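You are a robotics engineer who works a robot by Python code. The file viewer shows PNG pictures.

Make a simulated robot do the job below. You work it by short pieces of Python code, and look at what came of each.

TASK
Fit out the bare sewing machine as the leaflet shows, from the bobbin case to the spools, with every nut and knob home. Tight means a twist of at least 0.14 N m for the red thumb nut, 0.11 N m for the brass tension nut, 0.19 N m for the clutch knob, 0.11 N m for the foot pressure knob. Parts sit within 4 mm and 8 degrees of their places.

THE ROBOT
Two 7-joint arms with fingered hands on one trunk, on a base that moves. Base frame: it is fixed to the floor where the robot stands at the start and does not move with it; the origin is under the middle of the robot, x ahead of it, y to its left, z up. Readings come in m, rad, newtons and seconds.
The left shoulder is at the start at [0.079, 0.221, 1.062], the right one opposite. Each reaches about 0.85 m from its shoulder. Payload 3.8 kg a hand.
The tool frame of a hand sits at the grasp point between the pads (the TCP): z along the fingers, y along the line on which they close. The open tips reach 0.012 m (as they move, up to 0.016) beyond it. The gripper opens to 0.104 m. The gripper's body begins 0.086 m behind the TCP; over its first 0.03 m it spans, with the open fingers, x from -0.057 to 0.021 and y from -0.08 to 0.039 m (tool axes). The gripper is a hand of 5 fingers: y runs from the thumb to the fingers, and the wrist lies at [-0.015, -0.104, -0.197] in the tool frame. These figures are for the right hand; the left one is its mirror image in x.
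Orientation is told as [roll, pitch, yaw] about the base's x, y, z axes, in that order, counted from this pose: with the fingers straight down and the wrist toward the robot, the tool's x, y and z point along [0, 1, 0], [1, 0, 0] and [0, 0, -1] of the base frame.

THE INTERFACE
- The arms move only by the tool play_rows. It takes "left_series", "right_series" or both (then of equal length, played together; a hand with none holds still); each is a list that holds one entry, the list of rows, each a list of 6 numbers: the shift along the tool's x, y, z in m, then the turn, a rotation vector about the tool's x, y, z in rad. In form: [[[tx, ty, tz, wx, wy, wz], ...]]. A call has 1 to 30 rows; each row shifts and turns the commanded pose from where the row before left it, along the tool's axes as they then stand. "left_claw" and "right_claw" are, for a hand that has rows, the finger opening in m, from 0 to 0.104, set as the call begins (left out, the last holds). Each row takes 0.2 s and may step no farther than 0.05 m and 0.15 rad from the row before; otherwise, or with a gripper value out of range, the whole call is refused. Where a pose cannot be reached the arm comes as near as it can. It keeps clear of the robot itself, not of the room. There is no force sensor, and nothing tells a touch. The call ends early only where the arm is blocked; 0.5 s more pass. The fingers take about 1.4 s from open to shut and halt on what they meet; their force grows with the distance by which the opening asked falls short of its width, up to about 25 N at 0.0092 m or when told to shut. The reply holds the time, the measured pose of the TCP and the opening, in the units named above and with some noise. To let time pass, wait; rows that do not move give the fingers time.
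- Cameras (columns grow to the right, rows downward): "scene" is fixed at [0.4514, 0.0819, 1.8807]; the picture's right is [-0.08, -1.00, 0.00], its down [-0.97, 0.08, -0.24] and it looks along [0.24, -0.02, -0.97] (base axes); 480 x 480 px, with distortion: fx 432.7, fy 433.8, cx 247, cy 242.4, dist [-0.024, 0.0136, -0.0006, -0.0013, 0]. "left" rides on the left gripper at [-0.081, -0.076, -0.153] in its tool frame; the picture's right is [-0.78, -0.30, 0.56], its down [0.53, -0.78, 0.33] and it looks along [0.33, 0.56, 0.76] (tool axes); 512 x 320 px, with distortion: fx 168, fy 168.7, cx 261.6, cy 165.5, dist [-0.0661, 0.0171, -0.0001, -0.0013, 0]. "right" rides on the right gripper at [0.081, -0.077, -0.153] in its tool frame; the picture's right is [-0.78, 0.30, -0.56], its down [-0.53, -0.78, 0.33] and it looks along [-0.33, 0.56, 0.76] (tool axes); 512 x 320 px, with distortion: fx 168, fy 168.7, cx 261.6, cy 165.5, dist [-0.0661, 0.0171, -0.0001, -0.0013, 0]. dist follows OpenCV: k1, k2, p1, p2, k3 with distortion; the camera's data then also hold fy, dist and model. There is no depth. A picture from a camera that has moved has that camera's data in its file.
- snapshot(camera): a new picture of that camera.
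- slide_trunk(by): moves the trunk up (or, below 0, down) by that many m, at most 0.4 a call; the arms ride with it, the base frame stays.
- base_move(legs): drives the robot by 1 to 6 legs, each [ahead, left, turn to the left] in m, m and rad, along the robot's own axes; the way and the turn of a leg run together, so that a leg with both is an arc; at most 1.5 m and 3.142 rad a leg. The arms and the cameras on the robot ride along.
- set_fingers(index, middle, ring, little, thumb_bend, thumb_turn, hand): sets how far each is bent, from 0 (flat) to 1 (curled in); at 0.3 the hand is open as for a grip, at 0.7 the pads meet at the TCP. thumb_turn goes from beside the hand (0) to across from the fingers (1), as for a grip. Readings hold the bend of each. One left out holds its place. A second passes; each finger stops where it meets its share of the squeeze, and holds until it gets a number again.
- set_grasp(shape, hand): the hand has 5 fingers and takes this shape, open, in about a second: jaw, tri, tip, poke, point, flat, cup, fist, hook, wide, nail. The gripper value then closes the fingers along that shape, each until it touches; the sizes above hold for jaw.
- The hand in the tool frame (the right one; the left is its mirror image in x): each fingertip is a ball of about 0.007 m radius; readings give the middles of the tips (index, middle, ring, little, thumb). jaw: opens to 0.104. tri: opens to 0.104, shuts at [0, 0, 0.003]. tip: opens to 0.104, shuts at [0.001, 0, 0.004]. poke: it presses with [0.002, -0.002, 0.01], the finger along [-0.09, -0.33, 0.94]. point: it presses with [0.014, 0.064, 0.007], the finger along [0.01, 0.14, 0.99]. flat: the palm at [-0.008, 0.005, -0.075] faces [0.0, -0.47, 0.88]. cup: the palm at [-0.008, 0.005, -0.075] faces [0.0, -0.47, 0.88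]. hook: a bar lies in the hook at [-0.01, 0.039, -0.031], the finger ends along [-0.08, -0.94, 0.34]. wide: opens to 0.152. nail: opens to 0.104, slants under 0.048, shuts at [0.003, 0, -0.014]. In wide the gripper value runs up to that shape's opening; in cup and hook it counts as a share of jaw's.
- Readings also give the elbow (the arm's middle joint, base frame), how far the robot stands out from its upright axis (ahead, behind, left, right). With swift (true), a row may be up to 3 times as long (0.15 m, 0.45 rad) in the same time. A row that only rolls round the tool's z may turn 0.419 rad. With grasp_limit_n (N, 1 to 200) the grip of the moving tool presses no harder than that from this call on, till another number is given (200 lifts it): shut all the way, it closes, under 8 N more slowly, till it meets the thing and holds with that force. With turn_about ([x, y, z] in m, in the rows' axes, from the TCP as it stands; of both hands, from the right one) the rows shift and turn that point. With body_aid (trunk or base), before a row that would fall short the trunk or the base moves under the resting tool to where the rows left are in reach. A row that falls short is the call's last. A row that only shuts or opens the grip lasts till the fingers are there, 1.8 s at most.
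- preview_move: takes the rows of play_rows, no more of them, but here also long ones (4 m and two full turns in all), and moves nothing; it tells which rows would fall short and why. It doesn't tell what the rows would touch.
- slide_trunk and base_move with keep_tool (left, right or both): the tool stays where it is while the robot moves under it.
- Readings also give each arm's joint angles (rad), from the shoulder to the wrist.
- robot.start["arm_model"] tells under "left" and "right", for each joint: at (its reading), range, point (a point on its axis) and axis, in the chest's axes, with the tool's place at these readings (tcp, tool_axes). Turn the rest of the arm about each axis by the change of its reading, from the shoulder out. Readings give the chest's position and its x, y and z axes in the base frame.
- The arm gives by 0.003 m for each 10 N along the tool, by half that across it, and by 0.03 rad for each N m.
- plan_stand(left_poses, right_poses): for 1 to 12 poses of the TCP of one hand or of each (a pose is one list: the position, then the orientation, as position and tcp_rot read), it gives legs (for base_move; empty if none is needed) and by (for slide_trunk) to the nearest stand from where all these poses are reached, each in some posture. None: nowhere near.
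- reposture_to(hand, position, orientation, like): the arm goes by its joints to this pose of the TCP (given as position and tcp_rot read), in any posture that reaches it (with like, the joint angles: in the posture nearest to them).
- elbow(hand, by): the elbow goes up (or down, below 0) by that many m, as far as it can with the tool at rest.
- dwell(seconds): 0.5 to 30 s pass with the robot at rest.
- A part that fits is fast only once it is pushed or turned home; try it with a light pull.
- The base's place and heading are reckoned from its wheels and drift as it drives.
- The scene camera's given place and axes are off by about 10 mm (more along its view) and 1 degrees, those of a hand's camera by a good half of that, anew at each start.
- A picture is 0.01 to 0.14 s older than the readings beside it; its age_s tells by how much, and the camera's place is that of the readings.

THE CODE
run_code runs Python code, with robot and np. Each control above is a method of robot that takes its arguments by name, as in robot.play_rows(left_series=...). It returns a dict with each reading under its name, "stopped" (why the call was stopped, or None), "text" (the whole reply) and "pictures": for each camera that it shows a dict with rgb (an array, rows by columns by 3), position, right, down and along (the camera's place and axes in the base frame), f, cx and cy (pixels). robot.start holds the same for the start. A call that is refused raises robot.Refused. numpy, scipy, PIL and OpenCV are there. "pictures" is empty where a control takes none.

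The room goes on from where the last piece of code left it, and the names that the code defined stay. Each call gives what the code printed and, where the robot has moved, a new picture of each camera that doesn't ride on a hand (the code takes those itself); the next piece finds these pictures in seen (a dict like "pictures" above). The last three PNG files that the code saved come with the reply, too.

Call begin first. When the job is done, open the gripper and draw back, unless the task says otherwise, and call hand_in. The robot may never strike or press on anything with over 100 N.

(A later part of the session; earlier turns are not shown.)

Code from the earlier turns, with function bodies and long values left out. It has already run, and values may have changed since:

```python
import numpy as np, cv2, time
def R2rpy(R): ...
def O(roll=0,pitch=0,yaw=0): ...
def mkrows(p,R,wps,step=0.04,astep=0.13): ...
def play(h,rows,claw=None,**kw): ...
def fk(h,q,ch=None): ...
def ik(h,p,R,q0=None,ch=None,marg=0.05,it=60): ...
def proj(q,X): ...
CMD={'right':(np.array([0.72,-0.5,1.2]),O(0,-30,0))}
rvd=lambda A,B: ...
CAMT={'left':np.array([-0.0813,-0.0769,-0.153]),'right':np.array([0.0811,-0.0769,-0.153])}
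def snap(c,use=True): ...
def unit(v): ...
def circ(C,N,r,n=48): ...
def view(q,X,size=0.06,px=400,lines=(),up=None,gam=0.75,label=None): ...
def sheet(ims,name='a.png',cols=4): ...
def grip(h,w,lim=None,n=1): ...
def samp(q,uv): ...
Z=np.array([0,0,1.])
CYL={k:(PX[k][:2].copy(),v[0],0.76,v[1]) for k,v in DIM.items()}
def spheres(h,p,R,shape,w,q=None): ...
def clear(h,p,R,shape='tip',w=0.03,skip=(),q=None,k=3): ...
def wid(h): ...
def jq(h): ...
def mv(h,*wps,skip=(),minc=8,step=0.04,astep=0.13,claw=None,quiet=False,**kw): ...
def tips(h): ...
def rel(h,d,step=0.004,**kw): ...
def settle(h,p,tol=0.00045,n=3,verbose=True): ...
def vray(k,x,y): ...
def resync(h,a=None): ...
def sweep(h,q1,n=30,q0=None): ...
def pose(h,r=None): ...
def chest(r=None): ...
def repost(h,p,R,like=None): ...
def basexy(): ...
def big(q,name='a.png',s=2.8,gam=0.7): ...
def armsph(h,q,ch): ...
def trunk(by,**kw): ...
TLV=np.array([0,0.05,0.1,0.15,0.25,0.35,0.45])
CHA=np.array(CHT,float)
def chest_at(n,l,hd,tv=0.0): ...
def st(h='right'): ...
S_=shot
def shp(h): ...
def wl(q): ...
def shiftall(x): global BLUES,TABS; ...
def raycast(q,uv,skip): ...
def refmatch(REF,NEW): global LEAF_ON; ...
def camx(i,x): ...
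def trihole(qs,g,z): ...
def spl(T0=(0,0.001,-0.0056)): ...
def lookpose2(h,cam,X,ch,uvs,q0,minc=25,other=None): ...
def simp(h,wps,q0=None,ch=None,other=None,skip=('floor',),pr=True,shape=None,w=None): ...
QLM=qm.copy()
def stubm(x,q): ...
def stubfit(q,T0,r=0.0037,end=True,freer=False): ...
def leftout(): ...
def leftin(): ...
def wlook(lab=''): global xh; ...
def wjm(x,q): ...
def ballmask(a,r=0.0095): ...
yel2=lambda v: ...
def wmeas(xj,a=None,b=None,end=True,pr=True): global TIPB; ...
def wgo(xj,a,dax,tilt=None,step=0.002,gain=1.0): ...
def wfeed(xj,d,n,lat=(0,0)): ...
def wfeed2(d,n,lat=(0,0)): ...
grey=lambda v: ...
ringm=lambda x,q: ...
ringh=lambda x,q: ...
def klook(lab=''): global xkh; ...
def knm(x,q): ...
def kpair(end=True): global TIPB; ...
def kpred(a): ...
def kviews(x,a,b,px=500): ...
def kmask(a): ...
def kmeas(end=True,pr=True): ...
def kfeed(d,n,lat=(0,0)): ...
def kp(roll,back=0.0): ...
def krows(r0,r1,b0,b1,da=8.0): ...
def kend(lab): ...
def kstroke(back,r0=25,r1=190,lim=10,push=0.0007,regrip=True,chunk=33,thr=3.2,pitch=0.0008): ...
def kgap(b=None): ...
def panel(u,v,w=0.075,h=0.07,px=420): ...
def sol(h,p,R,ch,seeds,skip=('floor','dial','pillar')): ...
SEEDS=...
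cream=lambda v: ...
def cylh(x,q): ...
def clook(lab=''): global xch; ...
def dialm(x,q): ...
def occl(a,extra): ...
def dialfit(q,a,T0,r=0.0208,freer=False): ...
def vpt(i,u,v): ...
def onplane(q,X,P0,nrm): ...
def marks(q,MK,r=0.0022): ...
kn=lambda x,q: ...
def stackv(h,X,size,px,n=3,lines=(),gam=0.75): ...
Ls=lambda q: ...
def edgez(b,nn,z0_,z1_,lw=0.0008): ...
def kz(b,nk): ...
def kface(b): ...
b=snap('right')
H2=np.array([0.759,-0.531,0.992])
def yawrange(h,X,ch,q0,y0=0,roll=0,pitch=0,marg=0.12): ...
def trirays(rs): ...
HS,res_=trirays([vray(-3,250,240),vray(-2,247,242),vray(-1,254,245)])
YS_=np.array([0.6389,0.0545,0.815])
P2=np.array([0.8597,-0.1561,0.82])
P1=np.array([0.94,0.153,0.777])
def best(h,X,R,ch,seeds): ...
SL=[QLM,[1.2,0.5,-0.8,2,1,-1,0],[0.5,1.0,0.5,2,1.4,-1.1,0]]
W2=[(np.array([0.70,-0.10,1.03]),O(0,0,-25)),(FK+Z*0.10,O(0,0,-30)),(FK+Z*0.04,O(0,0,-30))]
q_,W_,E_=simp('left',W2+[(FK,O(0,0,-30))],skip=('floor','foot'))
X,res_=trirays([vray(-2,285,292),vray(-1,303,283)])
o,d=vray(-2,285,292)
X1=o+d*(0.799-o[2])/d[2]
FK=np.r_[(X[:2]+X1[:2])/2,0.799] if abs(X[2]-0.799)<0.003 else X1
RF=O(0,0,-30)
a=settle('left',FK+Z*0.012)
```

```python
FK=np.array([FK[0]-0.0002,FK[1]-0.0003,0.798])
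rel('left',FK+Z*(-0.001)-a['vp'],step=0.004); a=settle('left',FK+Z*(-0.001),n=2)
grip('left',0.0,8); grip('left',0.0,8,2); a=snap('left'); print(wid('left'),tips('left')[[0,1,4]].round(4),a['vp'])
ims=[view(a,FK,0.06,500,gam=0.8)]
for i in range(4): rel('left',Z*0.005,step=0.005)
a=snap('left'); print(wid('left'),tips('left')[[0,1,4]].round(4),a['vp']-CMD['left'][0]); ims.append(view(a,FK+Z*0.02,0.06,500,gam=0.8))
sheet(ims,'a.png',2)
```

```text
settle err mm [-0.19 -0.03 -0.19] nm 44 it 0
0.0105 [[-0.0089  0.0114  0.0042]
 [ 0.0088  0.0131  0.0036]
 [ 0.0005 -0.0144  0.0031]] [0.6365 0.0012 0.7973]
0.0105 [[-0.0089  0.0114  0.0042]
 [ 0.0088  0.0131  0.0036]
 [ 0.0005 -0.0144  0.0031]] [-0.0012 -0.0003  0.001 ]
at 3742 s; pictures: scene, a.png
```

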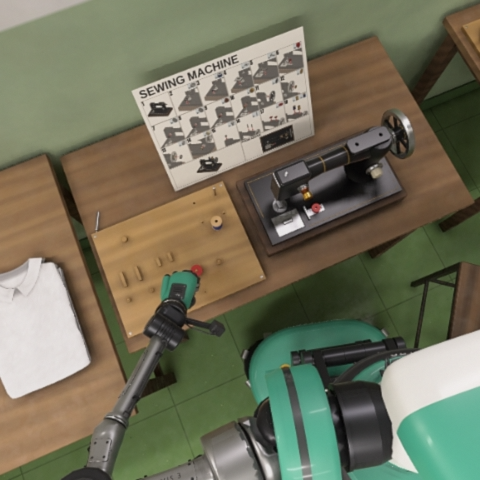

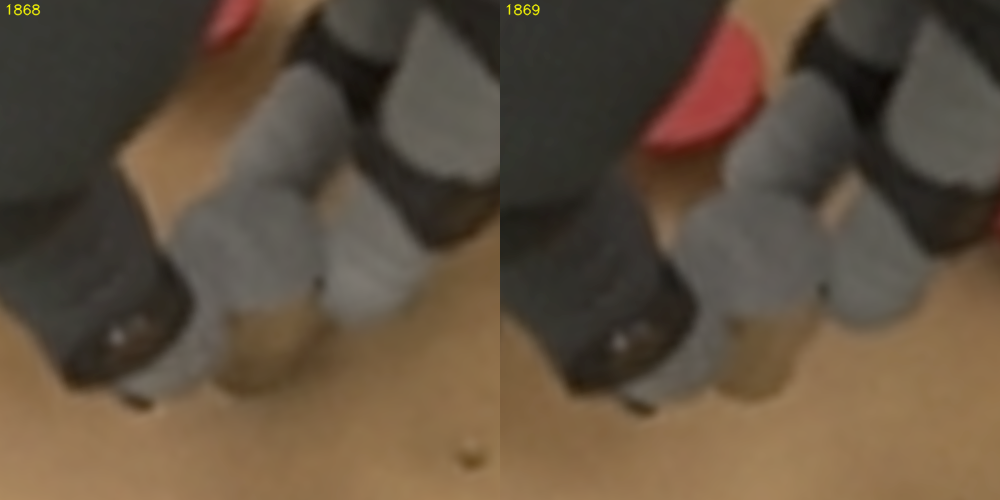

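```python
CYL.pop('foot',None)
KLEN=0.0235
RK=O(0,0,-45)
W3=[(FK+Z*0.10,RF),(np.array([0.70,-0.10,1.05]),O(0,0,-35)),(HS+np.array([0,0.06,0.075]),RK),(HS+Z*(KLEN+0.025),RK)]
q_,W_,E_=simp('left',W3)
mv('left',*W3,minc=15,step=0.03); st('left'); a=snap('left'); print(a['nm'],(a['vp']-CMD['left'][0])*1e3,wid('left'))
sheet([view(a,HS+Z*0.02,0.08,600,[HS],gam=0.8)],'a.png',1)
ch=chest(); ql,_=ik('left',HS+Z*KLEN,RK,jq('left'),ch); oth_=armsph('left',ql,ch)[:2]
UVS=[(256,160),(150,160),(100,200),(200,260),(130,90),(256,60),(80,260),(256,280)]
OBS=[]
for az,D_,dz in ((270,0.12,0.015),(260,0.13,0.01),(250,0.12,0.005),(280,0.13,0.015),(240,0.12,0.003)):
    cam=HS+np.array([np.cos(np.radians(az))*D_,np.sin(np.radians(az))*D_,dz])
    for q0 in (SEEDS['right'][1],SEEDS['right'][0]):
        o_=lookpose2('right',cam,HS,ch,UVS,np.array(q0,float),minc=18,other=oth_); OBS+=[(t[0],t[1],az,t[2],t[3],t[4],t[5]) for t in o_ if t[5][1]<1.45]
OBS.sort(key=lambda t:-t[0])
for i,t in enumerate(OBS[:14]): print(i,t[:4],t[4].round(3),np.degrees(R2rpy(t[5])).round(0),t[6].round(2))
```

```text
[0.636 0.001 0.898] [  0.   0. -30.] e 0.0000 dq 0.10 [ 0.89  2.1  -1.29  2.39  1.35 -0.37  0.24] elb [0.31 0.21 1.27] (23, 'yellow') chest 238 other 999
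[ 0.7  -0.1   1.05] [  0.   0. -35.] e 0.0000 dq 0.09 [ 1.    1.69 -0.68  2.27  1.57 -1.07  0.33] elb [0.4  0.21 1.2 ] (97, 'yellow') chest 206 other 999
[ 0.762 -0.238  1.069] [  0.   0. -45.] e 0.0000 dq 0.11 [ 1.22  0.95 -0.75  1.95  1.26 -1.45  0.31] elb [0.55 0.1  1.11] (79, 'head') chest 203 other 999
[ 0.762 -0.298  1.043] [  0.   0. -45.] e 0.0000 dq 0.04 [ 1.24  0.79 -0.85  1.9   1.12 -1.44  0.4 ] elb [0.57 0.06 1.1 ] (40, 'hstud') chest 198 other 999
mv left (27.9, 'yellow', 'thumb') (327.3, 'cam', 'thumb')
[ 0.762 -0.297  1.044] [ -0.1  -0.1 -44.9] [ 1.26  0.8  -0.88  1.9   1.14 -1.42  0.41] elb [0.57 0.06 1.1 ] [(42, 'hstud', 'index'), (49, 'head', 'mid')] 1.1802
39 [-0.8954  0.111   0.5203] 0.0111
0 (30, 75, 240, (80, 260)) [ 0.679 -0.241  0.899] [  -7.   81. -120.] [ 0.64  0.24 -0.85  1.79  0.95 -1.26  2.68]
1 (30, 7, 240, (80, 260)) [ 0.679 -0.241  0.899] [  -7.   81. -120.] [ 0.39 -0.06 -0.55  1.79  0.67 -1.51  2.43]
2 (29, 77, 240, (100, 200)) [ 0.676 -0.229  0.924] [137.  86.  29.] [ 0.6   0.27 -0.83  1.8   1.1  -1.09  2.47]
3 (29, 16, 240, (100, 200)) [ 0.676 -0.229  0.924] [137.  86.  29.] [ 0.38 -0.01 -0.54  1.8   0.87 -1.36  2.28]
4 (27, 154, 240, (200, 260)) [ 0.717 -0.215  0.973] [-71.  37. 151.] [ 1.4   0.35 -1.46  1.58  1.93 -0.79 -2.76]
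5 (27, 109, 240, (200, 260)) [ 0.717 -0.215  0.973] [-71.  37. 151.] [ 2.08  0.13 -2.28  1.58  0.3   0.49 -0.56]
6 (26, 65, 240, (150, 160)) [ 0.685 -0.214  0.983] [-158.   70.   90.] [ 0.56  0.22 -0.76  1.8   1.28 -0.95  2.51]
7 (26, 72, 240, (80, 260)) [ 0.657 -0.227  0.939] [-74.  68. 174.] [ 0.68  0.19 -0.77  1.77  1.21 -1.4   2.86]
8 (26, 8, 240, (150, 160)) [ 0.685 -0.214  0.983] [-158.   70.   90.] [ 0.35 -0.06 -0.5   1.8   1.06 -1.24  2.37]
9 (25, 75, 240, (100, 200)) [ 0.661 -0.22   0.965] [-111.   72.  140.] [ 0.63  0.23 -0.76  1.8   1.31 -1.21  2.69]
10 (24, 65, 240, (150, 160)) [ 0.688 -0.215  1.021] [-126.   56.  118.] [ 0.6   0.19 -0.72  1.8   1.42 -1.01  2.8 ]
11 (24, 77, 240, (130, 90)) [ 0.646 -0.222  0.98 ] [155.  61.  61.] [ 0.53  0.28 -0.76  1.73  1.65 -0.97  1.83]
12 (24, 32, 240, (130, 90)) [ 0.646 -0.222  0.98 ] [155.  61.  61.] [ 0.37  0.07 -0.53  1.73  1.42 -1.21  1.82]
13 (23, 31, 240, (256, 60)) [ 0.668 -0.219  1.031] [144.  26.  44.] [ 0.44  0.05 -0.66  1.49  2.11 -0.89  0.9 ]
at 3746 s; pictures: scene, a.png
```

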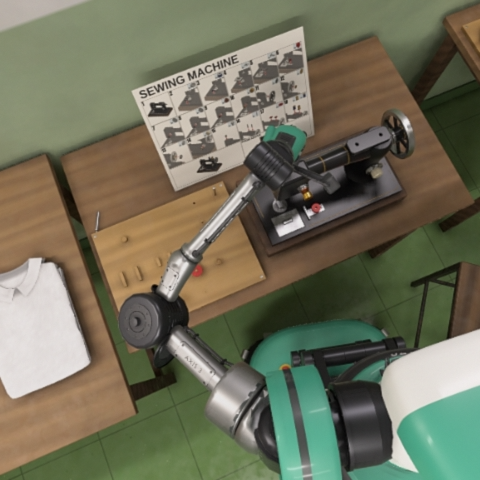

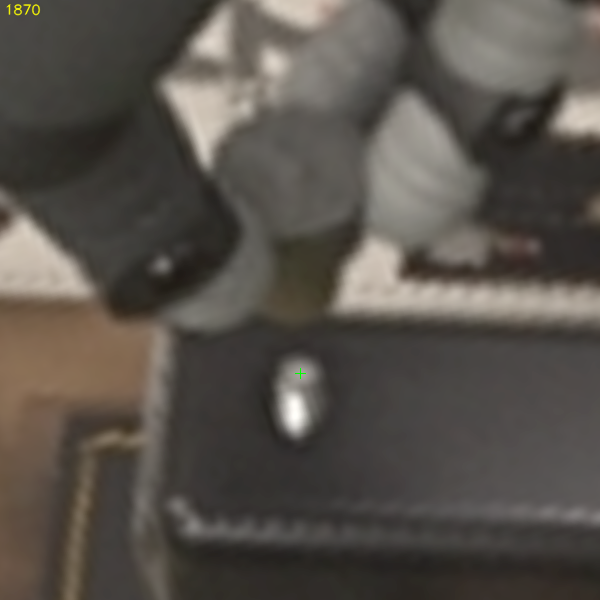

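```python
RK=O(0,0,-85)
mv('left',(HS+Z*(KLEN+0.025),RK),minc=15); st('left')
ch=chest(); ql,_=ik('left',HS+Z*KLEN,RK,jq('left'),ch); oth_=armsph('left',ql,ch)[:2]
def obsfind(X,azs,oth_,minc=22,UVS=UVS,h='right'):
    OBS=[]
    for az,D_,dz in azs:
        cam=X+np.array([np.cos(np.radians(az))*D_,np.sin(np.radians(az))*D_,dz])
        for q0 in (SEEDS['right'][1],[0.5,0.3,-0.6,1.6,1.6,-1.0,1.0]):
            o_=lookpose2(h,cam,X,ch,UVS,np.array(q0,float),minc=minc,other=oth_); OBS+=[(t[0],t[1],az,D_,t[2],t[3],t[4],t[5]) for t in o_ if t[5][1]<1.45 and t[1]>25]
    OBS.sort(key=lambda t:-t[0]); return OBS
OBS=obsfind(HS,((215,0.13,0.003),(230,0.14,0.003),(240,0.15,0.003)),oth_)
for i,t in enumerate(OBS[:16]): print(i,t[:5],t[5].round(3),np.degrees(R2rpy(t[6])).round(0),t[7].round(2))
```

```text
mv left (40.8, 'hstud', 'thumb') (323.5, 'index', 'thumb')
[ 0.762 -0.297  1.044] [  0.   -0.1 -85.2] [ 1.27  0.74 -0.83  1.63  1.56 -1.45 -0.45] elb [0.58 0.04 1.1 ] [(41, 'hstud', 'index'), (49, 'head', 'index')] 1.1804
0 (68, 143, 215, 0.13, (100, 200)) [ 0.695 -0.188  1.011] [-106.   51.  119.] [ 1.74  0.37 -1.94  1.9  -0.09 -0.13 -0.8 ]
1 (67, 136, 215, 0.13, (80, 260)) [ 0.683 -0.185  0.997] [-88.  44. 137.] [ 1.94  0.29 -2.09  1.85  0.42  0.1  -0.98]
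2 (61, 157, 215, 0.13, (80, 260)) [ 0.69  -0.192  1.044] [-92.  25. 134.] [ 1.75  0.42 -1.88  1.81  0.2   0.27 -0.64]
3 (57, 35, 215, 0.13, (130, 90)) [ 0.682 -0.189  0.961] [139.  60.  21.] [ 0.39  0.18 -0.85  1.84  0.86 -0.6   2.3 ]
4 (53, 52, 230, 0.14, (150, 160)) [ 0.688 -0.217  0.997] [-143.   66.   93.] [ 0.49  0.21 -0.76  1.91  1.07 -0.87  2.82]
5 (53, 63, 230, 0.14, (100, 200)) [ 0.67  -0.225  0.941] [-129.   83.  113.] [ 0.53  0.26 -0.81  1.91  0.96 -1.07  2.77]
6 (53, 35, 230, 0.14, (80, 260)) [ 0.667 -0.233  0.919] [ -57.   77. -179.] [ 0.48  0.11 -0.71  1.89  0.81 -1.38  2.88]
7 (53, 44, 230, 0.14, (150, 160)) [ 0.688 -0.217  0.997] [-143.   66.   93.] [ 0.45  0.17 -0.72  1.91  1.05 -0.91  2.8 ]
8 (53, 52, 230, 0.14, (100, 200)) [ 0.67  -0.225  0.941] [-129.   83.  113.] [ 0.48  0.21 -0.76  1.91  0.93 -1.12  2.74]
9 (53, 36, 230, 0.14, (80, 260)) [ 0.667 -0.233  0.919] [ -57.   77. -179.] [ 0.48  0.12 -0.72  1.89  0.81 -1.38  2.88]
10 (51, 152, 215, 0.13, (100, 200)) [ 0.704 -0.199  1.054] [-103.   32.  121.] [ 1.56  0.47 -1.72  1.88 -0.22  0.04 -0.52]
11 (50, 66, 230, 0.14, (130, 90)) [ 0.648 -0.218  0.992] [165.  61.  59.] [ 0.44  0.29 -0.76  1.87  1.46 -0.79  2.06]
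12 (50, 57, 230, 0.14, (130, 90)) [ 0.648 -0.218  0.992] [165.  61.  59.] [ 0.39  0.25 -0.71  1.87  1.42 -0.85  2.06]
13 (49, 163, 230, 0.14, (100, 200)) [ 0.666 -0.219  1.029] [-105.   44.  135.] [ 1.65  0.54 -1.82  1.87 -0.22  0.34 -0.74]
14 (49, 62, 230, 0.14, (130, 90)) [ 0.654 -0.222  1.04 ] [-161.   53.   87.] [ 0.45  0.27 -0.73  1.91  1.56 -0.78  2.36]
15 (49, 53, 230, 0.14, (130, 90)) [ 0.654 -0.222  1.04 ] [-161.   53.   87.] [ 0.41  0.23 -0.69  1.91  1.53 -0.83  2.36]
at 3748 s; pictures: scene
```

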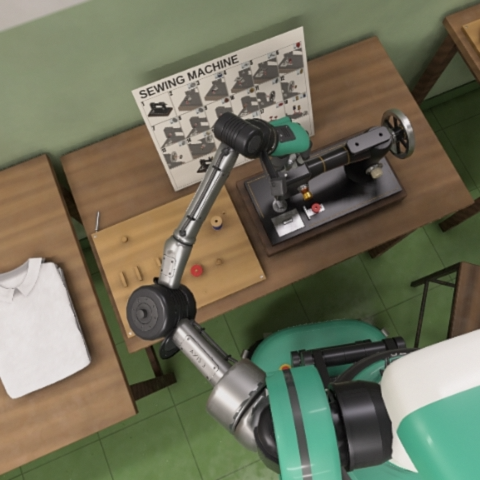

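```python
OBS=obsfind(HS,((200,0.16,0.04),(215,0.16,0.04),(230,0.16,0.04),(245,0.17,0.05)),oth_,minc=25,UVS=[(256,160),(150,160),(130,90),(256,60),(200,40),(330,60),(380,80),(100,50)])
Rn=O(45,-25,15)
OBS.sort(key=lambda t:np.linalg.norm(rvd(t[6],Rn)))
for i,t in enumerate(OBS[:24:2]): print(2*i,t[:5],t[5].round(3),np.degrees(R2rpy(t[6])).round(0),t[7].round(2))
```

```text
0 (27, 147, 215, 0.16, (150, 160)) [ 0.819 -0.389  1.014] [  1. -57.  25.] [ 0.81  0.51 -0.9   1.73  0.02 -0.21  0.81]
2 (42, 180, 245, 0.17, (100, 50)) [ 0.875 -0.425  1.016] [-25. -41.  55.] [ 1.79  0.52 -1.99  1.38  1.34  0.21  0.06]
4 (38, 158, 245, 0.17, (130, 90)) [ 0.87  -0.395  1.024] [-26. -44.  66.] [ 1.15  0.43 -1.    1.3   1.98 -0.45 -1.29]
6 (33, 137, 200, 0.16, (150, 160)) [ 0.796 -0.395  1.032] [-17. -57.  28.] [ 0.83  0.56 -1.02  1.92 -0.46 -0.58  1.12]
8 (38, 165, 215, 0.16, (130, 90)) [ 0.817 -0.423  1.039] [-38. -45.  47.] [ 1.03  0.63 -1.1   1.87 -0.12 -0.54  0.71]
10 (35, 168, 245, 0.17, (200, 40)) [ 0.867 -0.407  0.994] [-34. -21.  71.] [ 1.33  0.44 -1.21  1.32  1.57 -0.57 -0.98]
12 (31, 183, 230, 0.16, (130, 90)) [ 0.846 -0.399  1.052] [-46. -43.  68.] [ 1.19  0.6  -1.19  1.64  0.43 -0.13  0.19]
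14 (52, 178, 230, 0.16, (100, 50)) [ 0.848 -0.43   1.051] [-45. -44.  59.] [ 1.07  0.6  -1.07  1.71  0.11 -0.29  0.42]
16 (33, 162, 215, 0.16, (100, 50)) [ 0.81  -0.451  1.04 ] [-39. -44.  39.] [ 1.08  0.67 -1.17  1.93 -0.23 -0.73  0.85]
18 (49, 189, 245, 0.17, (100, 50)) [ 0.873 -0.407  1.067] [-50. -41.  78.] [ 1.66  0.58 -1.74  1.44  1.04  0.22 -0.09]
20 (27, 56, 230, 0.16, (330, 60)) [ 0.641 -0.233  1.015] [115.   7.  29.] [ 0.5   0.16 -0.7   1.51  2.16 -0.93  0.34]
22 (31, 149, 245, 0.17, (130, 90)) [ 0.643 -0.326  0.91 ] [76. 50.  3.] [ 0.71  0.55 -0.83  1.75  1.5  -1.1   1.37]
at 3748 s; pictures: none, as the robot has not moved
```

```python
RO=O(0,-60,25); PO=HS+np.array([np.cos(np.radians(215))*0.15,np.sin(np.radians(215))*0.15,0.045])-RO@CAMT['right']; print(PO)
W4=[(np.array([0.78,-0.55,1.17]),O(25,-60,20)),(PO+Z*0.05,RO),(PO,RO)]
q_,W_,E_=simp('right',W4,other=oth_)
assert E_<1e-3 and W_[0]>18
mv('right',*W4,minc=18); st('right')
rel('left',HS+Z*(KLEN+0.006)-CMD['left'][0],step=0.005); a=snap('left'); b=snap('right'); print(a['nm'],b['nm'],(a['vp']-HS)*1e3)
sheet([view(q,HS+Z*0.008,0.05,600,[HS],gam=0.7) for q in (a,b)],'a.png',2); big(b,'b.png')
```

```text
[ 0.8283 -0.3854  1.0292]
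[ 0.78 -0.55  1.17] [ 25. -60.  20.] e 0.1200 dq 0.07 [ 1.61  0.22 -0.09  0.08  1.84 -1.42 -1.37] elb [ 0.46 -0.63  1.19] (156, 'wheelM') chest 150 other 259
[ 0.828 -0.385  1.079] [  0. -60.  25.] e 0.1636 dq 0.11 [ 1.4  -0.18 -0.06  0.08  2.05 -0.87 -2.02] elb [ 0.49 -0.52  1.13] (-2, 'wheelM') chest 109 other 81
[ 0.828 -0.385  1.029] [  0. -60.  25.] e 0.1600 dq 0.07 [ 1.28 -0.19 -0.02  0.08  2.13 -0.91 -2.21] elb [ 0.48 -0.52  1.09] (-58, 'pillar') chest 104 other 82
Traceback (most recent call last):
  File "code820", line 5, in <module>
    assert E_<1e-3 and W_[0]>18
           ^^^^^^^^^^^^^^^^^^^^
AssertionError
at 3748 s; pictures: none, as the robot has not moved
```

```python
pr_=np.array([0.78,-0.56,1.17]); Rr_=O(15,-55,20)
for q0 in ([0.81,0.51,-0.9,1.73,0.02,-0.21,0.81],[1.4,0.5,-1,1.9,1,-1.3,0.8],[1.2,0.6,-0.7,1.8,1.5,-0.6,-0.6]):
    q,e=ik('right',pr_,Rr_,np.array(q0),chest(),marg=0.12); print(q.round(2),round(e,4),sweep('right',q))
t=robot.preview_move(right_series=[mkrows(*CMD['right'],W4,0.05,0.15)])['text']; print(t[:400])
```

```text
[ 1.96  1.09 -1.87  1.73  0.64  0.25  1.2 ] 0.0001 ((122.4, 'wheelM', 'thumb', 1.0), 213.3)
[ 1.05  0.94 -0.7   1.73  1.96 -0.4  -0.5 ] 0.0 ((122.4, 'wheelM', 'thumb', 1.0), 213.2)
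[ 0.92  0.82 -0.49  1.73  1.75 -0.53 -0.42] 0.0 ((122.4, 'wheelM', 'thumb', 1.0), 213.2)
every row is in reach
right fingertips at the last pose, as now bent (base frame): [[0.918, -0.146, 1.058], [0.93, -0.159, 1.058], [0.884, -0.218, 1.053], [0.888, -0.231, 1.055], [0.897, -0.175, 0.999]]
at 3748 s; pictures: scene
```

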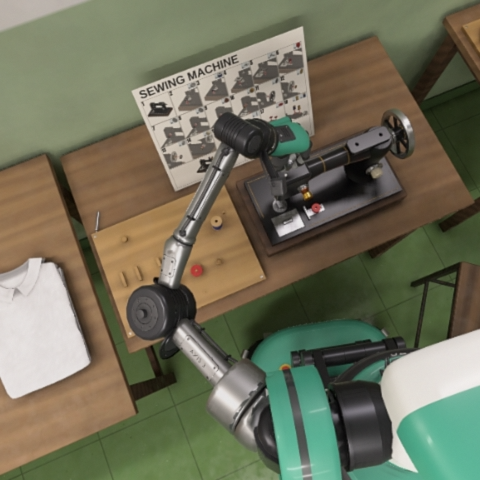

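```python
repost('right',pr_,Rr_,[0.92,0.82,-0.49,1.73,1.75,-0.53,-0.42]); CMD['right']=pose('right'); st('right')
grip('right',0.02,200)
W4=[(PO+Z*0.06,RO),(PO,RO)]
q_,W_,E_=simp('right',W4,other=oth_)
assert E_<1e-3 and W_[0]>18
mv('right',*W4,minc=18); st('right')
rel('left',HS+Z*(KLEN+0.006)-CMD['left'][0],step=0.005); a=snap('left'); b=snap('right'); print(a['nm'],b['nm'],(a['vp']-HS)*1e3)
sheet([view(q,HS+Z*0.008,0.05,600,[HS],gam=0.7) for q in (a,b)],'a.png',2); big(b,'b.png')
```

```text
[ 0.779 -0.56   1.17 ] [ 15.  -54.9  19.8] [ 1.08  0.97 -0.75  1.74  2.   -0.37 -0.53] elb [ 0.3  -0.76  1.09] [(141, 'wheelM', 'thumb'), (161, 'top', 'thumb')] 1.1819
[ 0.828 -0.385  1.089] [  0. -60.  25.] e 0.0002 dq 0.43 [ 0.78  0.37 -0.7   1.77  0.43 -0.34  0.3 ] elb [ 0.36 -0.63  0.97] (84, 'top') chest 125 other 39
[ 0.828 -0.385  1.029] [  0. -60.  25.] e 0.0000 dq 0.04 [ 0.69  0.37 -0.72  1.7   0.39 -0.2   0.27] elb [ 0.34 -0.63  0.96] (32, 'top') chest 115 other 34
mv right (31.7, 'top', 'wrist') (38.4, 'index', 'little')
[ 0.828 -0.383  1.029] [ -0.3 -60.2  25.6] [ 0.69  0.36 -0.72  1.7   0.41 -0.2   0.24] elb [ 0.34 -0.63  0.96] [(30, 'top', 'wrist'), (40, 'arm', 'thumb')] 1.1814
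35 51 [-0.4224  0.122  30.8123]
at 3757 s; pictures: scene, a.png, b.png
```

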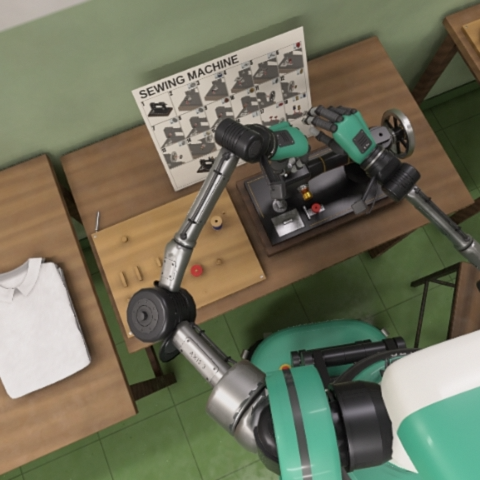

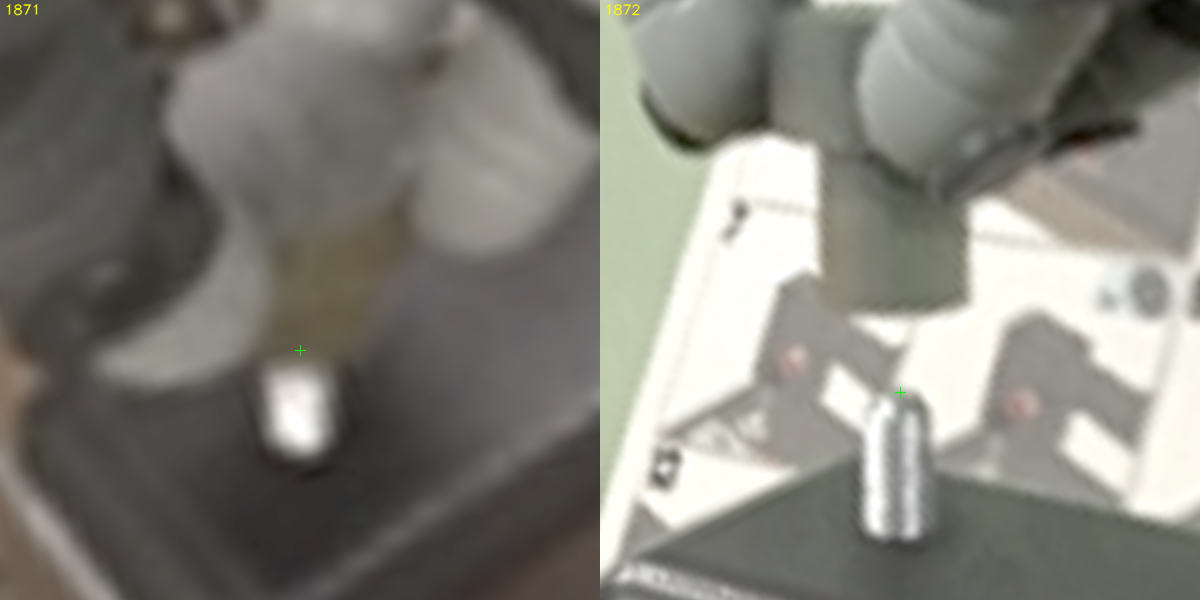

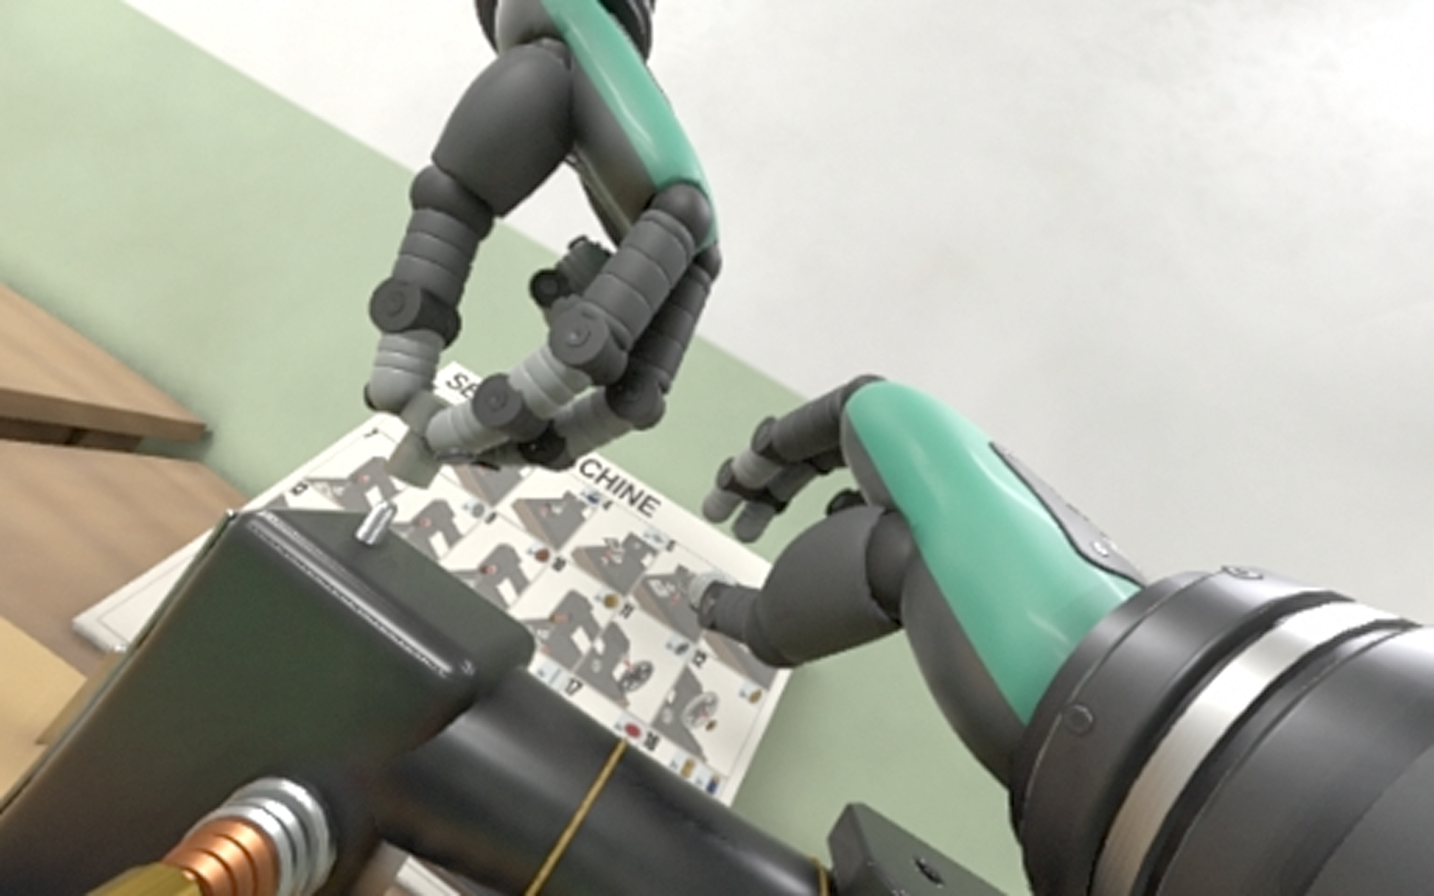

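```python
P0=a['vp'].copy(); ims=[]
rel('left',-Z*0.006,step=0.003); a=snap('left'); b=snap('right'); print(((a['vp']-P0)*1e3).round(1)); ims+=[view(q,HS+Z*0.004,0.04,400,[HS],gam=0.7) for q in (a,b)]
def feed(h,d,nmax,step=0.001,thr=0.0025,pr=True):
    d=unit(d)
    for i in range(nmax):
        rel(h,d*step,step=step+1e-6); a=snap(h); off=a['vp']-CMD[h][0]
        if pr: print(i,((a['vp']-P0)*1e3).round(1),(off*1e3).round(1),round(wid(h)*1e3,1))
        if -off@d>thr: break
    return a
a=feed('left',-Z,15,thr=0.0028); b=snap('right'); ims+=[view(q,HS+Z*0.004,0.04,400,[HS],gam=0.7) for q in (a,b)]
sheet(ims,'a.png',2)
```

```text
[-0.2  0.5 -5.9]
0 [-1.  -0.2 -7.1] [-1.4 -0.1  1.2] 10.9
1 [-0.6 -0.1 -8.5] [-1.   0.   0.8] 10.9
2 [-0.5 -0.1 -8.3] [-0.9  0.1  2. ] 10.9
3 [-0.9  0.1 -9.9] [-1.3  0.2  1.4] 10.9
4 [ -0.4   0.2 -10.4] [-0.8  0.3  1.9] 10.8
5 [ -1.5   0.8 -11.9] [-2.   0.9  1.4] 10.4
6 [ -1.3   0.8 -12.2] [-1.8  1.   2.2] 10.4
7 [ -0.6   0.2 -13.9] [-1.   0.3  1.4] 10.4
8 [ -0.5   0.2 -13.8] [-1.   0.3  2.5] 10.5
9 [ -0.8  -0.3 -16. ] [-1.3 -0.2  1.3] 10.6
10 [ -0.9  -0.3 -16.1] [-1.3 -0.2  2.2] 10.6
11 [ -0.9  -0.6 -16.1] [-1.3 -0.5  3.2] 10.7
at 3763 s; pictures: scene, a.png
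```

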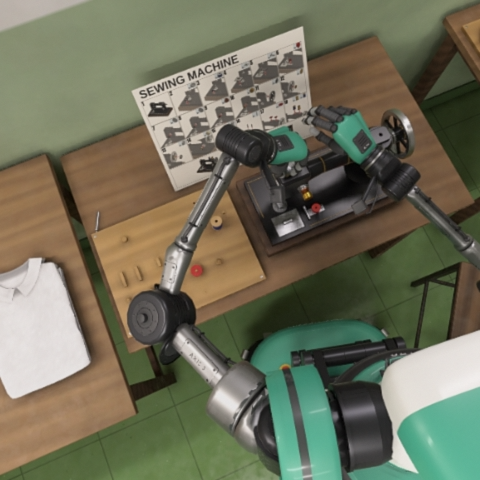

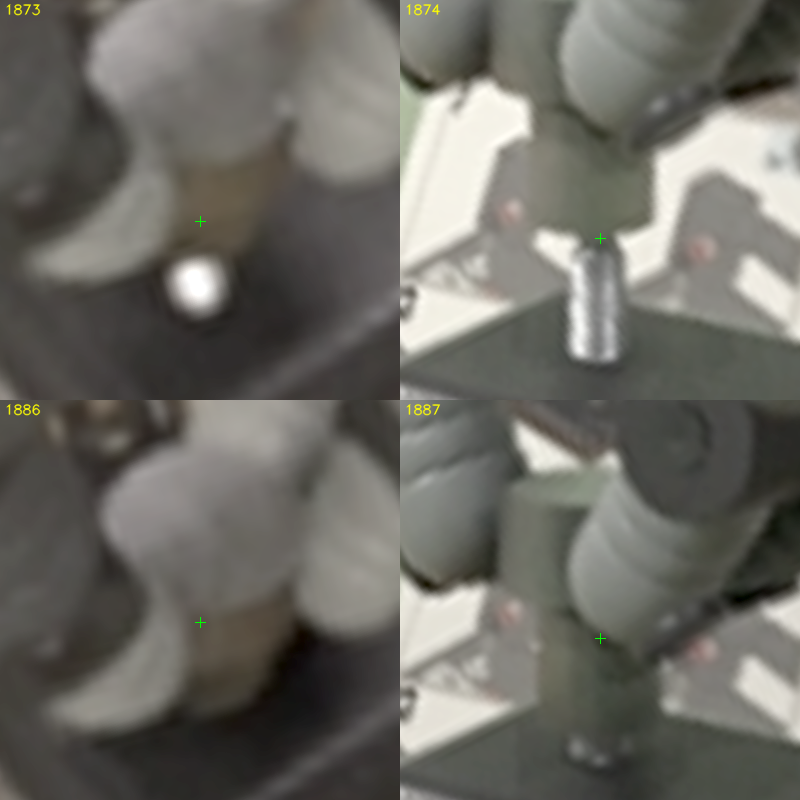

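```python
KP=a['vp'].copy(); print('KP',KP, 'HS',HS)
def lclear(po,Ro,X,yaws,w=0.034):
    qr,e=ik('right',po,Ro,jq('right'),chest()); Y,b_,M=spheres('right',po,Ro,shp('right'),wid('right'),qr); q=jq('left'); out=[]
    for y in yaws:
        q,e=ik('left',X,O(0,0,y),q,chest()); Xs,a_,N=spheres('left',X,O(0,0,y),shp('left'),w,q); out.append(round(float((np.linalg.norm(Xs[:,None]-Y[None],axis=2)-a_[:,None]-b_[None]).min())*1e3))
    return out
for d in ((0,-0.05,0.01),(0,-0.08,0.01),(0,-0.11,0.02)): print(d,lclear(PO+np.array(d),RO,KP,range(-130,50,25)),clear('right',PO+np.array(d),RO,'tri',0.02,k=1)[0])
PO2=PO+np.array([0,-0.08,0.025]); mv('right',(PO2,RO),minc=18); st('right')
def yawof(h): R=CMD[h][1]; return np.degrees(np.arctan2(R[1,1],R[0,1]))
def yrows(y1,z1,xy,da=8.0,h='left'):
    p,R=CMD[h]; y0=yawof(h); n=max(1,int(np.ceil(abs(y1-y0)/da))); p1=np.r_[xy,z1]
    wps=[(p+(p1-p)*i/n,O(0,0,y0+(y1-y0)*i/n)) for i in range(1,n+1)]
    rows=mkrows(p,R,wps,0.04,0.15); t=robot.preview_move(**{h+'_series':[rows]})['text']; assert t.startswith('every row'),t[:300]
    r=play(h,rows); CMD[h]=wps[-1]
t0=tips('left')*1e3
for y in (-100,-115,-130):
    yrows(y,KP[2]-0.0018,CMD['left'][0][:2]); a=snap('left'); print(y,((a['vp']-KP)*1e3).round(1),(tips('left')*1e3-t0)[[0,1,4]].round(1).tolist(),a['nm'])
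st('left'); b=snap('right'); sheet([view(q,HS+Z*0.004,0.05,500,[HS],gam=0.7) for q in (a,b)],'a.png',2)
```

```text
KP [ 0.7606 -0.2986  1.0088] HS [ 0.7619 -0.2981  0.9941]
(0, -0.05, 0.01) [70, 76, 85, 85, 86, 95, 64, 40] (26.3, 'top', 'thumb')
(0, -0.08, 0.01) [98, 105, 111, 110, 114, 109, 80, 56] (26.3, 'top', 'thumb')
(0, -0.11, 0.02) [127, 134, 139, 139, 144, 121, 96, 72] (33.5, 'wheelM', 'wrist')
mv right (29.9, 'top', 'thumb') (51.4, 'index', 'little')
[ 0.828 -0.464  1.056] [ -0.2 -60.4  25.4] [ 0.85  0.64 -0.82  1.7   0.63 -0.09  0.32] elb [ 0.33 -0.7   1.01] [(47, 'wheelM', 'wrist'), (48, 'top', 'thumb')] 1.182
-100 [ 0.4  0.4 -0.1] [[0.0, 0.0, 0.0], [0.4, -0.8, -0.3], [-1.2, 0.3, 0.2]] 35
-115 [-0.   0.9 -0.5] [[0.0, 0.0, 0.0], [0.4, -0.8, -0.3], [-1.4, -0.8, -0.3]] 41
-130 [ 0.2  1.2 -0.3] [[0.0, 0.0, 0.0], [0.4, -0.8, -0.3], [-1.4, -0.8, -0.3]] 27
[ 0.76  -0.297  1.009] [   0.1   -0.1 -130. ] [ 1.34  0.5  -0.87  1.21  1.74 -1.8  -1.29] elb [ 0.6  -0.03  1.11] [(8, 'hstud', 'thumb'), (15, 'head', 'index')] 1.182
at 3766 s; pictures: scene, a.png
```

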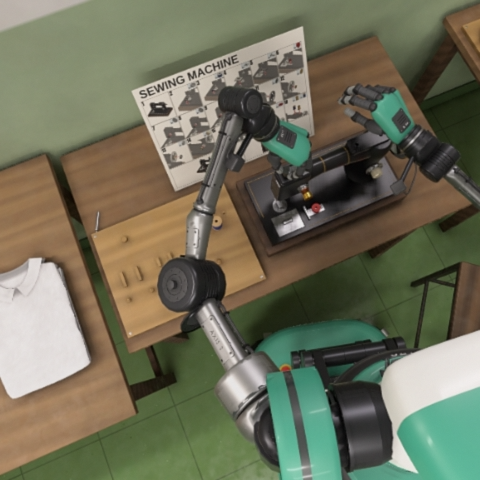

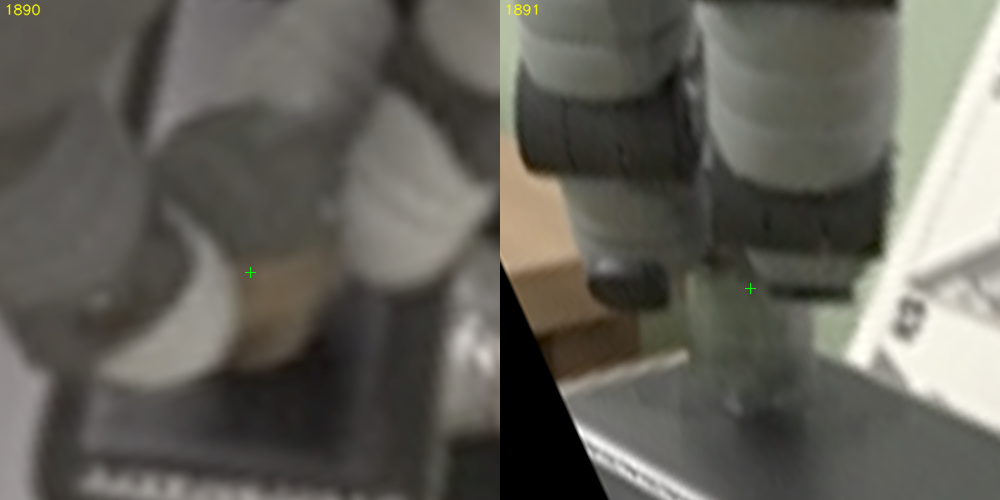

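```python
FKV=[]; FZ=dict(z=KP[2]-0.0008,tot=45)
def fstroke(lim=10,push=0.001,y0=25,y1=-125,chunk=30,thr=2.8,pitch=0.0008):
    xy=HS[:2]; z=FZ['z']
    grip('left',0.034,200); yrows(-35,z,xy); b=snap('right'); FKV.append(view(b,HS+Z*0.003,0.04,320,[HS],gam=0.8,label='%d'%FZ['tot']))
    yrows(y0,z,xy); a=snap('left'); e=(a['vp']-CMD['left'][0])*1e3
    grip('left',0.0,lim); grip('left',0.0,lim,2); rel('left',-Z*push); t0=tips('left')*1e3; y=y0; zz=z-push; L=[]; hit=False
    while y>y1+0.1:
        d=min(chunk,y-y1); y-=d; zz-=pitch*d/360; yrows(y,zz,xy); FZ['tot']+=d; t=tips('left')*1e3
        L.append(round((t[4,0]-t0[4,0])-(t[0,0]+t[1,0]-t0[0,0]-t0[1,0])/2,1))
        if abs(L[-1])>thr: hit=True; break
    a=snap('left'); FZ['z']=zz+push
    print('tot',FZ['tot'],'y',y,'e0',e.round(1),'give',[float(x) for x in L],'off',((a['vp']-CMD['left'][0])*1e3).round(1),'z %.1f w %.1f'%(a['vp'][2]*1e3,wid('left')*1e3),(tips('left')[[0,1,4]]*1e3).round(1).tolist())
    return hit
for k in range(4):
    if fstroke(): break
sheet(FKV,'a.png',4)
```

```text
tot 195 y -125 e0 [-1.9  0.7  1.9] give [0.1, 1.9, 2.0, 2.1, 1.1] off [ 0.1 -0.4  1.3] z 1007.9 w 8.8 [[-8.3, 10.9, 3.9], [8.7, 10.4, 3.8], [0.6, -15.2, 2.4]]
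tot 345 y -125 e0 [-1.9 -0.4  1.7] give [-0.2, -0.3, -0.0, -0.2, -1.2] off [0.  0.1 2.3] z 1008.6 w 12.7 [[-6.8, 12.1, 3.8], [9.1, 11.2, 4.6], [0.1, -13.8, 3.2]]
tot 495 y -125 e0 [-2.2 -0.2  2.8] give [0.2, -0.2, -0.6, -1.1, -0.2] off [ 0.5 -0.6  3.1] z 1009.1 w 12.5 [[-8.2, 13.3, 3.3], [9.6, 11.3, 4.3], [0.8, -14.6, 2.6]]
tot 645 y -125 e0 [-1.9 -0.1  3.2] give [0.7, 0.3, 0.3, -0.8, -0.8] off [0.3 0.  3.4] z 1009.0 w 9.2 [[-8.6, 10.8, 4.7], [8.9, 10.9, 3.7], [-0.7, -14.2, 2.5]]
at 3831 s; pictures: scene, a.png
```

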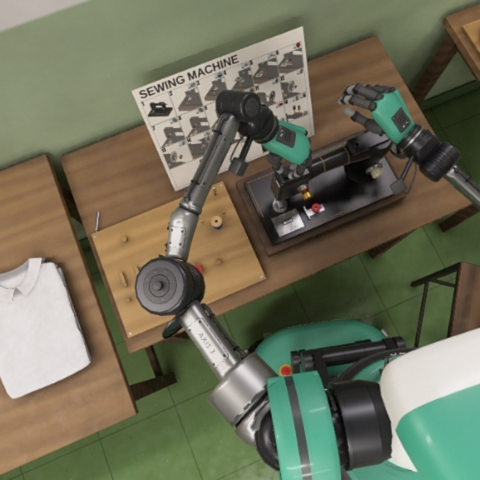

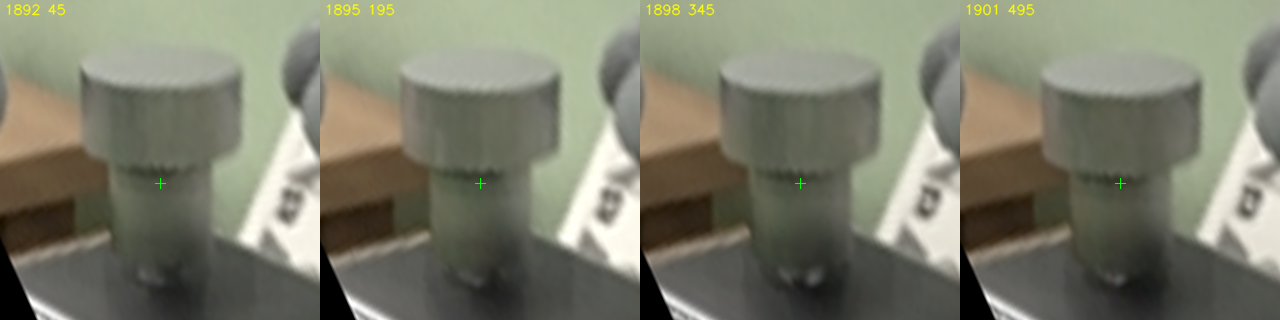

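```python
def ktop(b):
    d=HS-b['position']; d[2]=0; d=unit(d); s=np.cross(d,Z); zs=np.arange(0.998,1.014,0.0001)
    v=np.mean([samp(b,proj(b,np.array([np.r_[(HS+0.0098*(-d*np.cos(t)+s*np.sin(t)))[:2],z] for z in zs]))).astype(float).mean(1) for t in (-0.4,-0.2,0,0.2,0.4)],0)
    g=v[10:]-v[:-10]; g[zs[5:-5]<1.002]=0; i=g.argmax(); w=np.clip(g-g.max()*0.5,0,None)*(np.abs(np.arange(len(g))-i)<12); return (zs[5:-5]*w).sum()/w.sum()
print([round(ktop(S_(i))*1e3,2) for i in (1892,1895,1898,1901)])
KT0=ktop(S_(1892))
def fstroke(lim=10,push=0.001,y0=25,y1=-125,chunk=30,thr=2.8,pitch=0.0008):
    xy=HS[:2]; z=FZ['z']
    grip('left',0.034,200); yrows(-35,z,xy); b=snap('right'); kt=ktop(b); FKV.append(view(b,HS+Z*0.003,0.04,320,[HS],gam=0.8,label='%d'%FZ['tot']))
    yrows(y0,z,xy+[0.0012,0]); a=snap('left'); e=(a['vp']-CMD['left'][0])*1e3
    zt=1.0080+(kt-KT0); dz=zt-a['vp'][2]
    if abs(dz)>0.0005: rel('left',Z*np.clip(dz,-0.003,0.003)); z=CMD['left'][0][2]
    grip('left',0.0,lim); grip('left',0.0,lim,2); rel('left',-Z*push); t0=tips('left')*1e3; y=y0; zz=z-push; L=[]; hit=False
    while y>y1+0.1:
        d=min(chunk,y-y1); y-=d; zz-=pitch*d/360; yrows(y,zz,xy+np.array([0.0012,0])*(y+125)/150); FZ['tot']+=d; t=tips('left')*1e3
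        L.append(round((t[4,0]-t0[4,0])-(t[0,0]+t[1,0]-t0[0,0]-t0[1,0])/2,1))
        if abs(L[-1])>thr: hit=True; break
    a=snap('left'); FZ['z']=zz+push
    print('sunk %.2f'%((KT0-kt)*1e3),'tot',FZ['tot'],'y',y,'e0',e.round(1),'give',[float(x) for x in L],'off',((a['vp']-CMD['left'][0])*1e3).round(1),'z %.1f w %.1f'%(a['vp'][2]*1e3,wid('left')*1e3),(tips('left')[[0,1,4]]*1e3).round(1).tolist())
    return hit
FKV=[]
for k in range(6):
    if fstroke(): break
sheet(FKV,'a.png',3)
```

```text
[np.float64(1009.32), np.float64(1008.89), np.float64(1008.78), np.float64(1008.42)]
sunk 1.36 tot 795 y -125 e0 [-2.4 -0.   4.1] give [-0.6, -0.7, -0.7, 0.1, -2.1] off [-1.7 -0.9  4.1] z 1006.4 w 11.8 [[-7.8, 9.5, 4.1], [8.5, 11.4, 4.2], [-1.2, -15.6, 3.1]]
sunk 1.63 tot 945 y -125 e0 [-3.2  0.1  3.5] give [-1.1, 0.3, 0.7, -0.1, -1.0] off [-0.2 -0.8  3.8] z 1005.7 w 11.9 [[-8.8, 10.6, 4.2], [8.3, 10.2, 3.1], [-1.3, -14.9, 3.3]]
sunk 2.09 tot 1095 y -125 e0 [-4.1  1.   4.3] give [-0.8, 1.0, 0.2, 0.4, -0.1] off [-0.6 -0.8  5. ] z 1005.3 w 11.3 [[-8.0, 10.9, 3.3], [8.7, 12.0, 2.4], [0.4, -14.7, 2.6]]
sunk 2.48 tot 1155 y -35 e0 [-4.6 -0.2  5.1] give [1.5, 3.0] off [-2.   3.3  5.2] z 1004.5 w 13.4 [[-9.7, 15.9, 4.1], [9.0, 12.7, 3.7], [1.8, -10.8, 1.4]]
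at 3891 s; pictures: scene, a.png
```

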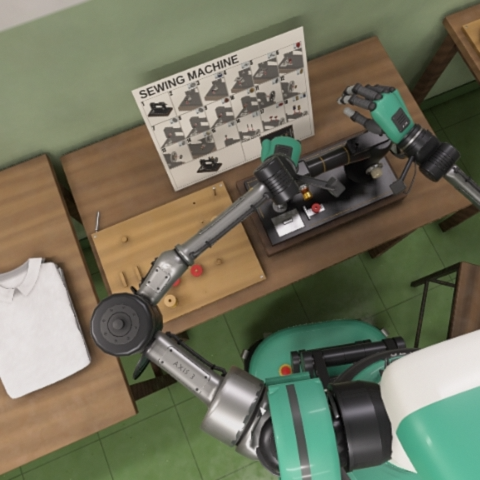

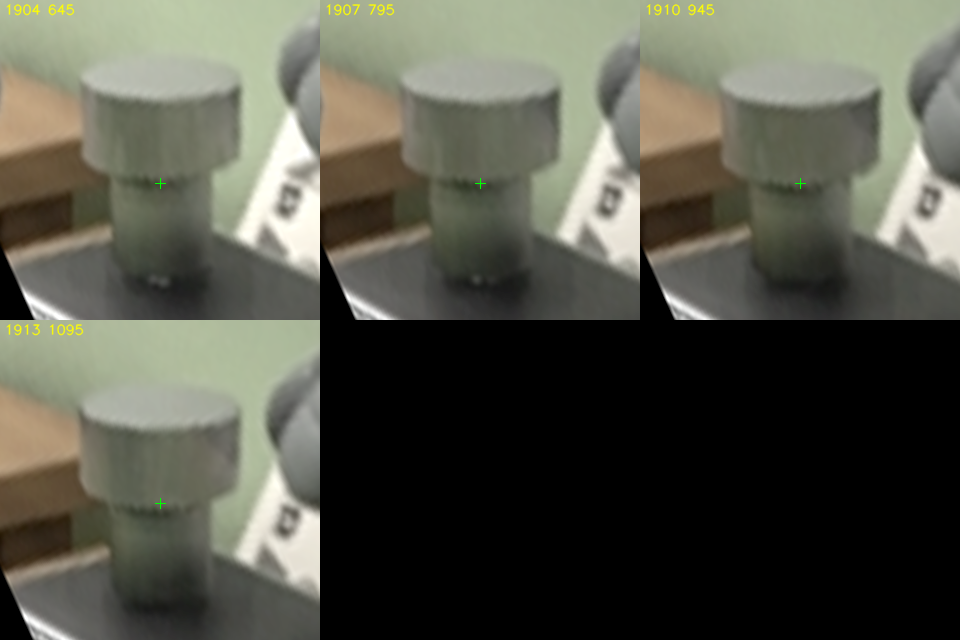

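```python
def fstroke(lim=10,push=0.001,y0=25,y1=-125,chunk=30,thr=2.8,pitch=0.0008):
    xy=HS[:2]
    grip('left',0.034,200); resync('left'); z=CMD['left'][0][2]; yrows(-35,z,xy); b=snap('right'); kt=ktop(b); FKV.append(view(b,HS+Z*0.003,0.04,320,[HS],gam=0.8,label='%d'%FZ['tot']))
    zt=1.0075+(kt-KT0); yrows(y0,zt,xy); a=snap('left'); e=(a['vp']-CMD['left'][0])*1e3
    if np.abs(e).max()>0.8: rel('left',-e*1e-3*0.8); CMD['left']=(np.r_[xy,zt],CMD['left'][1])
    a=snap('left'); e1=(a['vp']-CMD['left'][0])*1e3
    grip('left',0.0,lim); grip('left',0.0,lim,2); rel('left',-Z*push); t0=tips('left')*1e3; y=y0; zz=zt-push; L=[]; hit=False
    while y>y1+0.1:
        d=min(chunk,y-y1); y-=d; zz-=pitch*d/360; yrows(y,zz,xy); FZ['tot']+=d; t=tips('left')*1e3
        L.append(round((t[4,0]-t0[4,0])-(t[0,0]+t[1,0]-t0[0,0]-t0[1,0])/2,1))
        if abs(L[-1])>thr: hit=True; break
    a=snap('left')
    print('sunk %.2f'%((KT0-kt)*1e3),'tot',FZ['tot'],'y',y,'e0',e.round(1),e1.round(1),'give',[float(x) for x in L],'off',((a['vp']-CMD['left'][0])*1e3).round(1),'z %.1f w %.1f'%(a['vp'][2]*1e3,wid('left')*1e3),(tips('left')[[0,1,4]]*1e3).round(1).tolist())
    return hit
FKV=[]
for k in range(4):
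    if fstroke(lim=12): break
sheet(FKV,'a.png',4)
```

```text
sunk 2.76 tot 1305 y -125 e0 [-0.6 -0.1  1.2] [-0.4  0.  -0.2] give [0.4, 0.4, 0.4, 0.4, 1.9] off [0.2 0.2 0. ] z 1003.4 w 11.0 [[-8.9, 11.5, 4.0], [9.2, 12.5, 4.3], [1.4, -13.7, 2.8]]
sunk 3.11 tot 1455 y -125 e0 [-0.4  1.1 -0.3] [-0.2  0.4 -0.1] give [-1.0, -0.5, -0.1, 0.1, -0.1] off [ 0.9 -0.8  0.6] z 1003.6 w 12.1 [[-8.9, 11.9, 4.0], [9.0, 9.3, 3.8], [0.0, -14.0, 2.6]]
sunk 3.66 tot 1515 y -35 e0 [-0.  1. -0.] [-0.2  0.3 -0.1] give [-1.8, -3.6] off [0.3 1.3 0.1] z 1002.8 w 10.8 [[-8.9, 12.5, 4.1], [8.9, 10.7, 2.7], [-3.4, -13.6, 2.2]]
at 3934 s; pictures: scene, a.png
```

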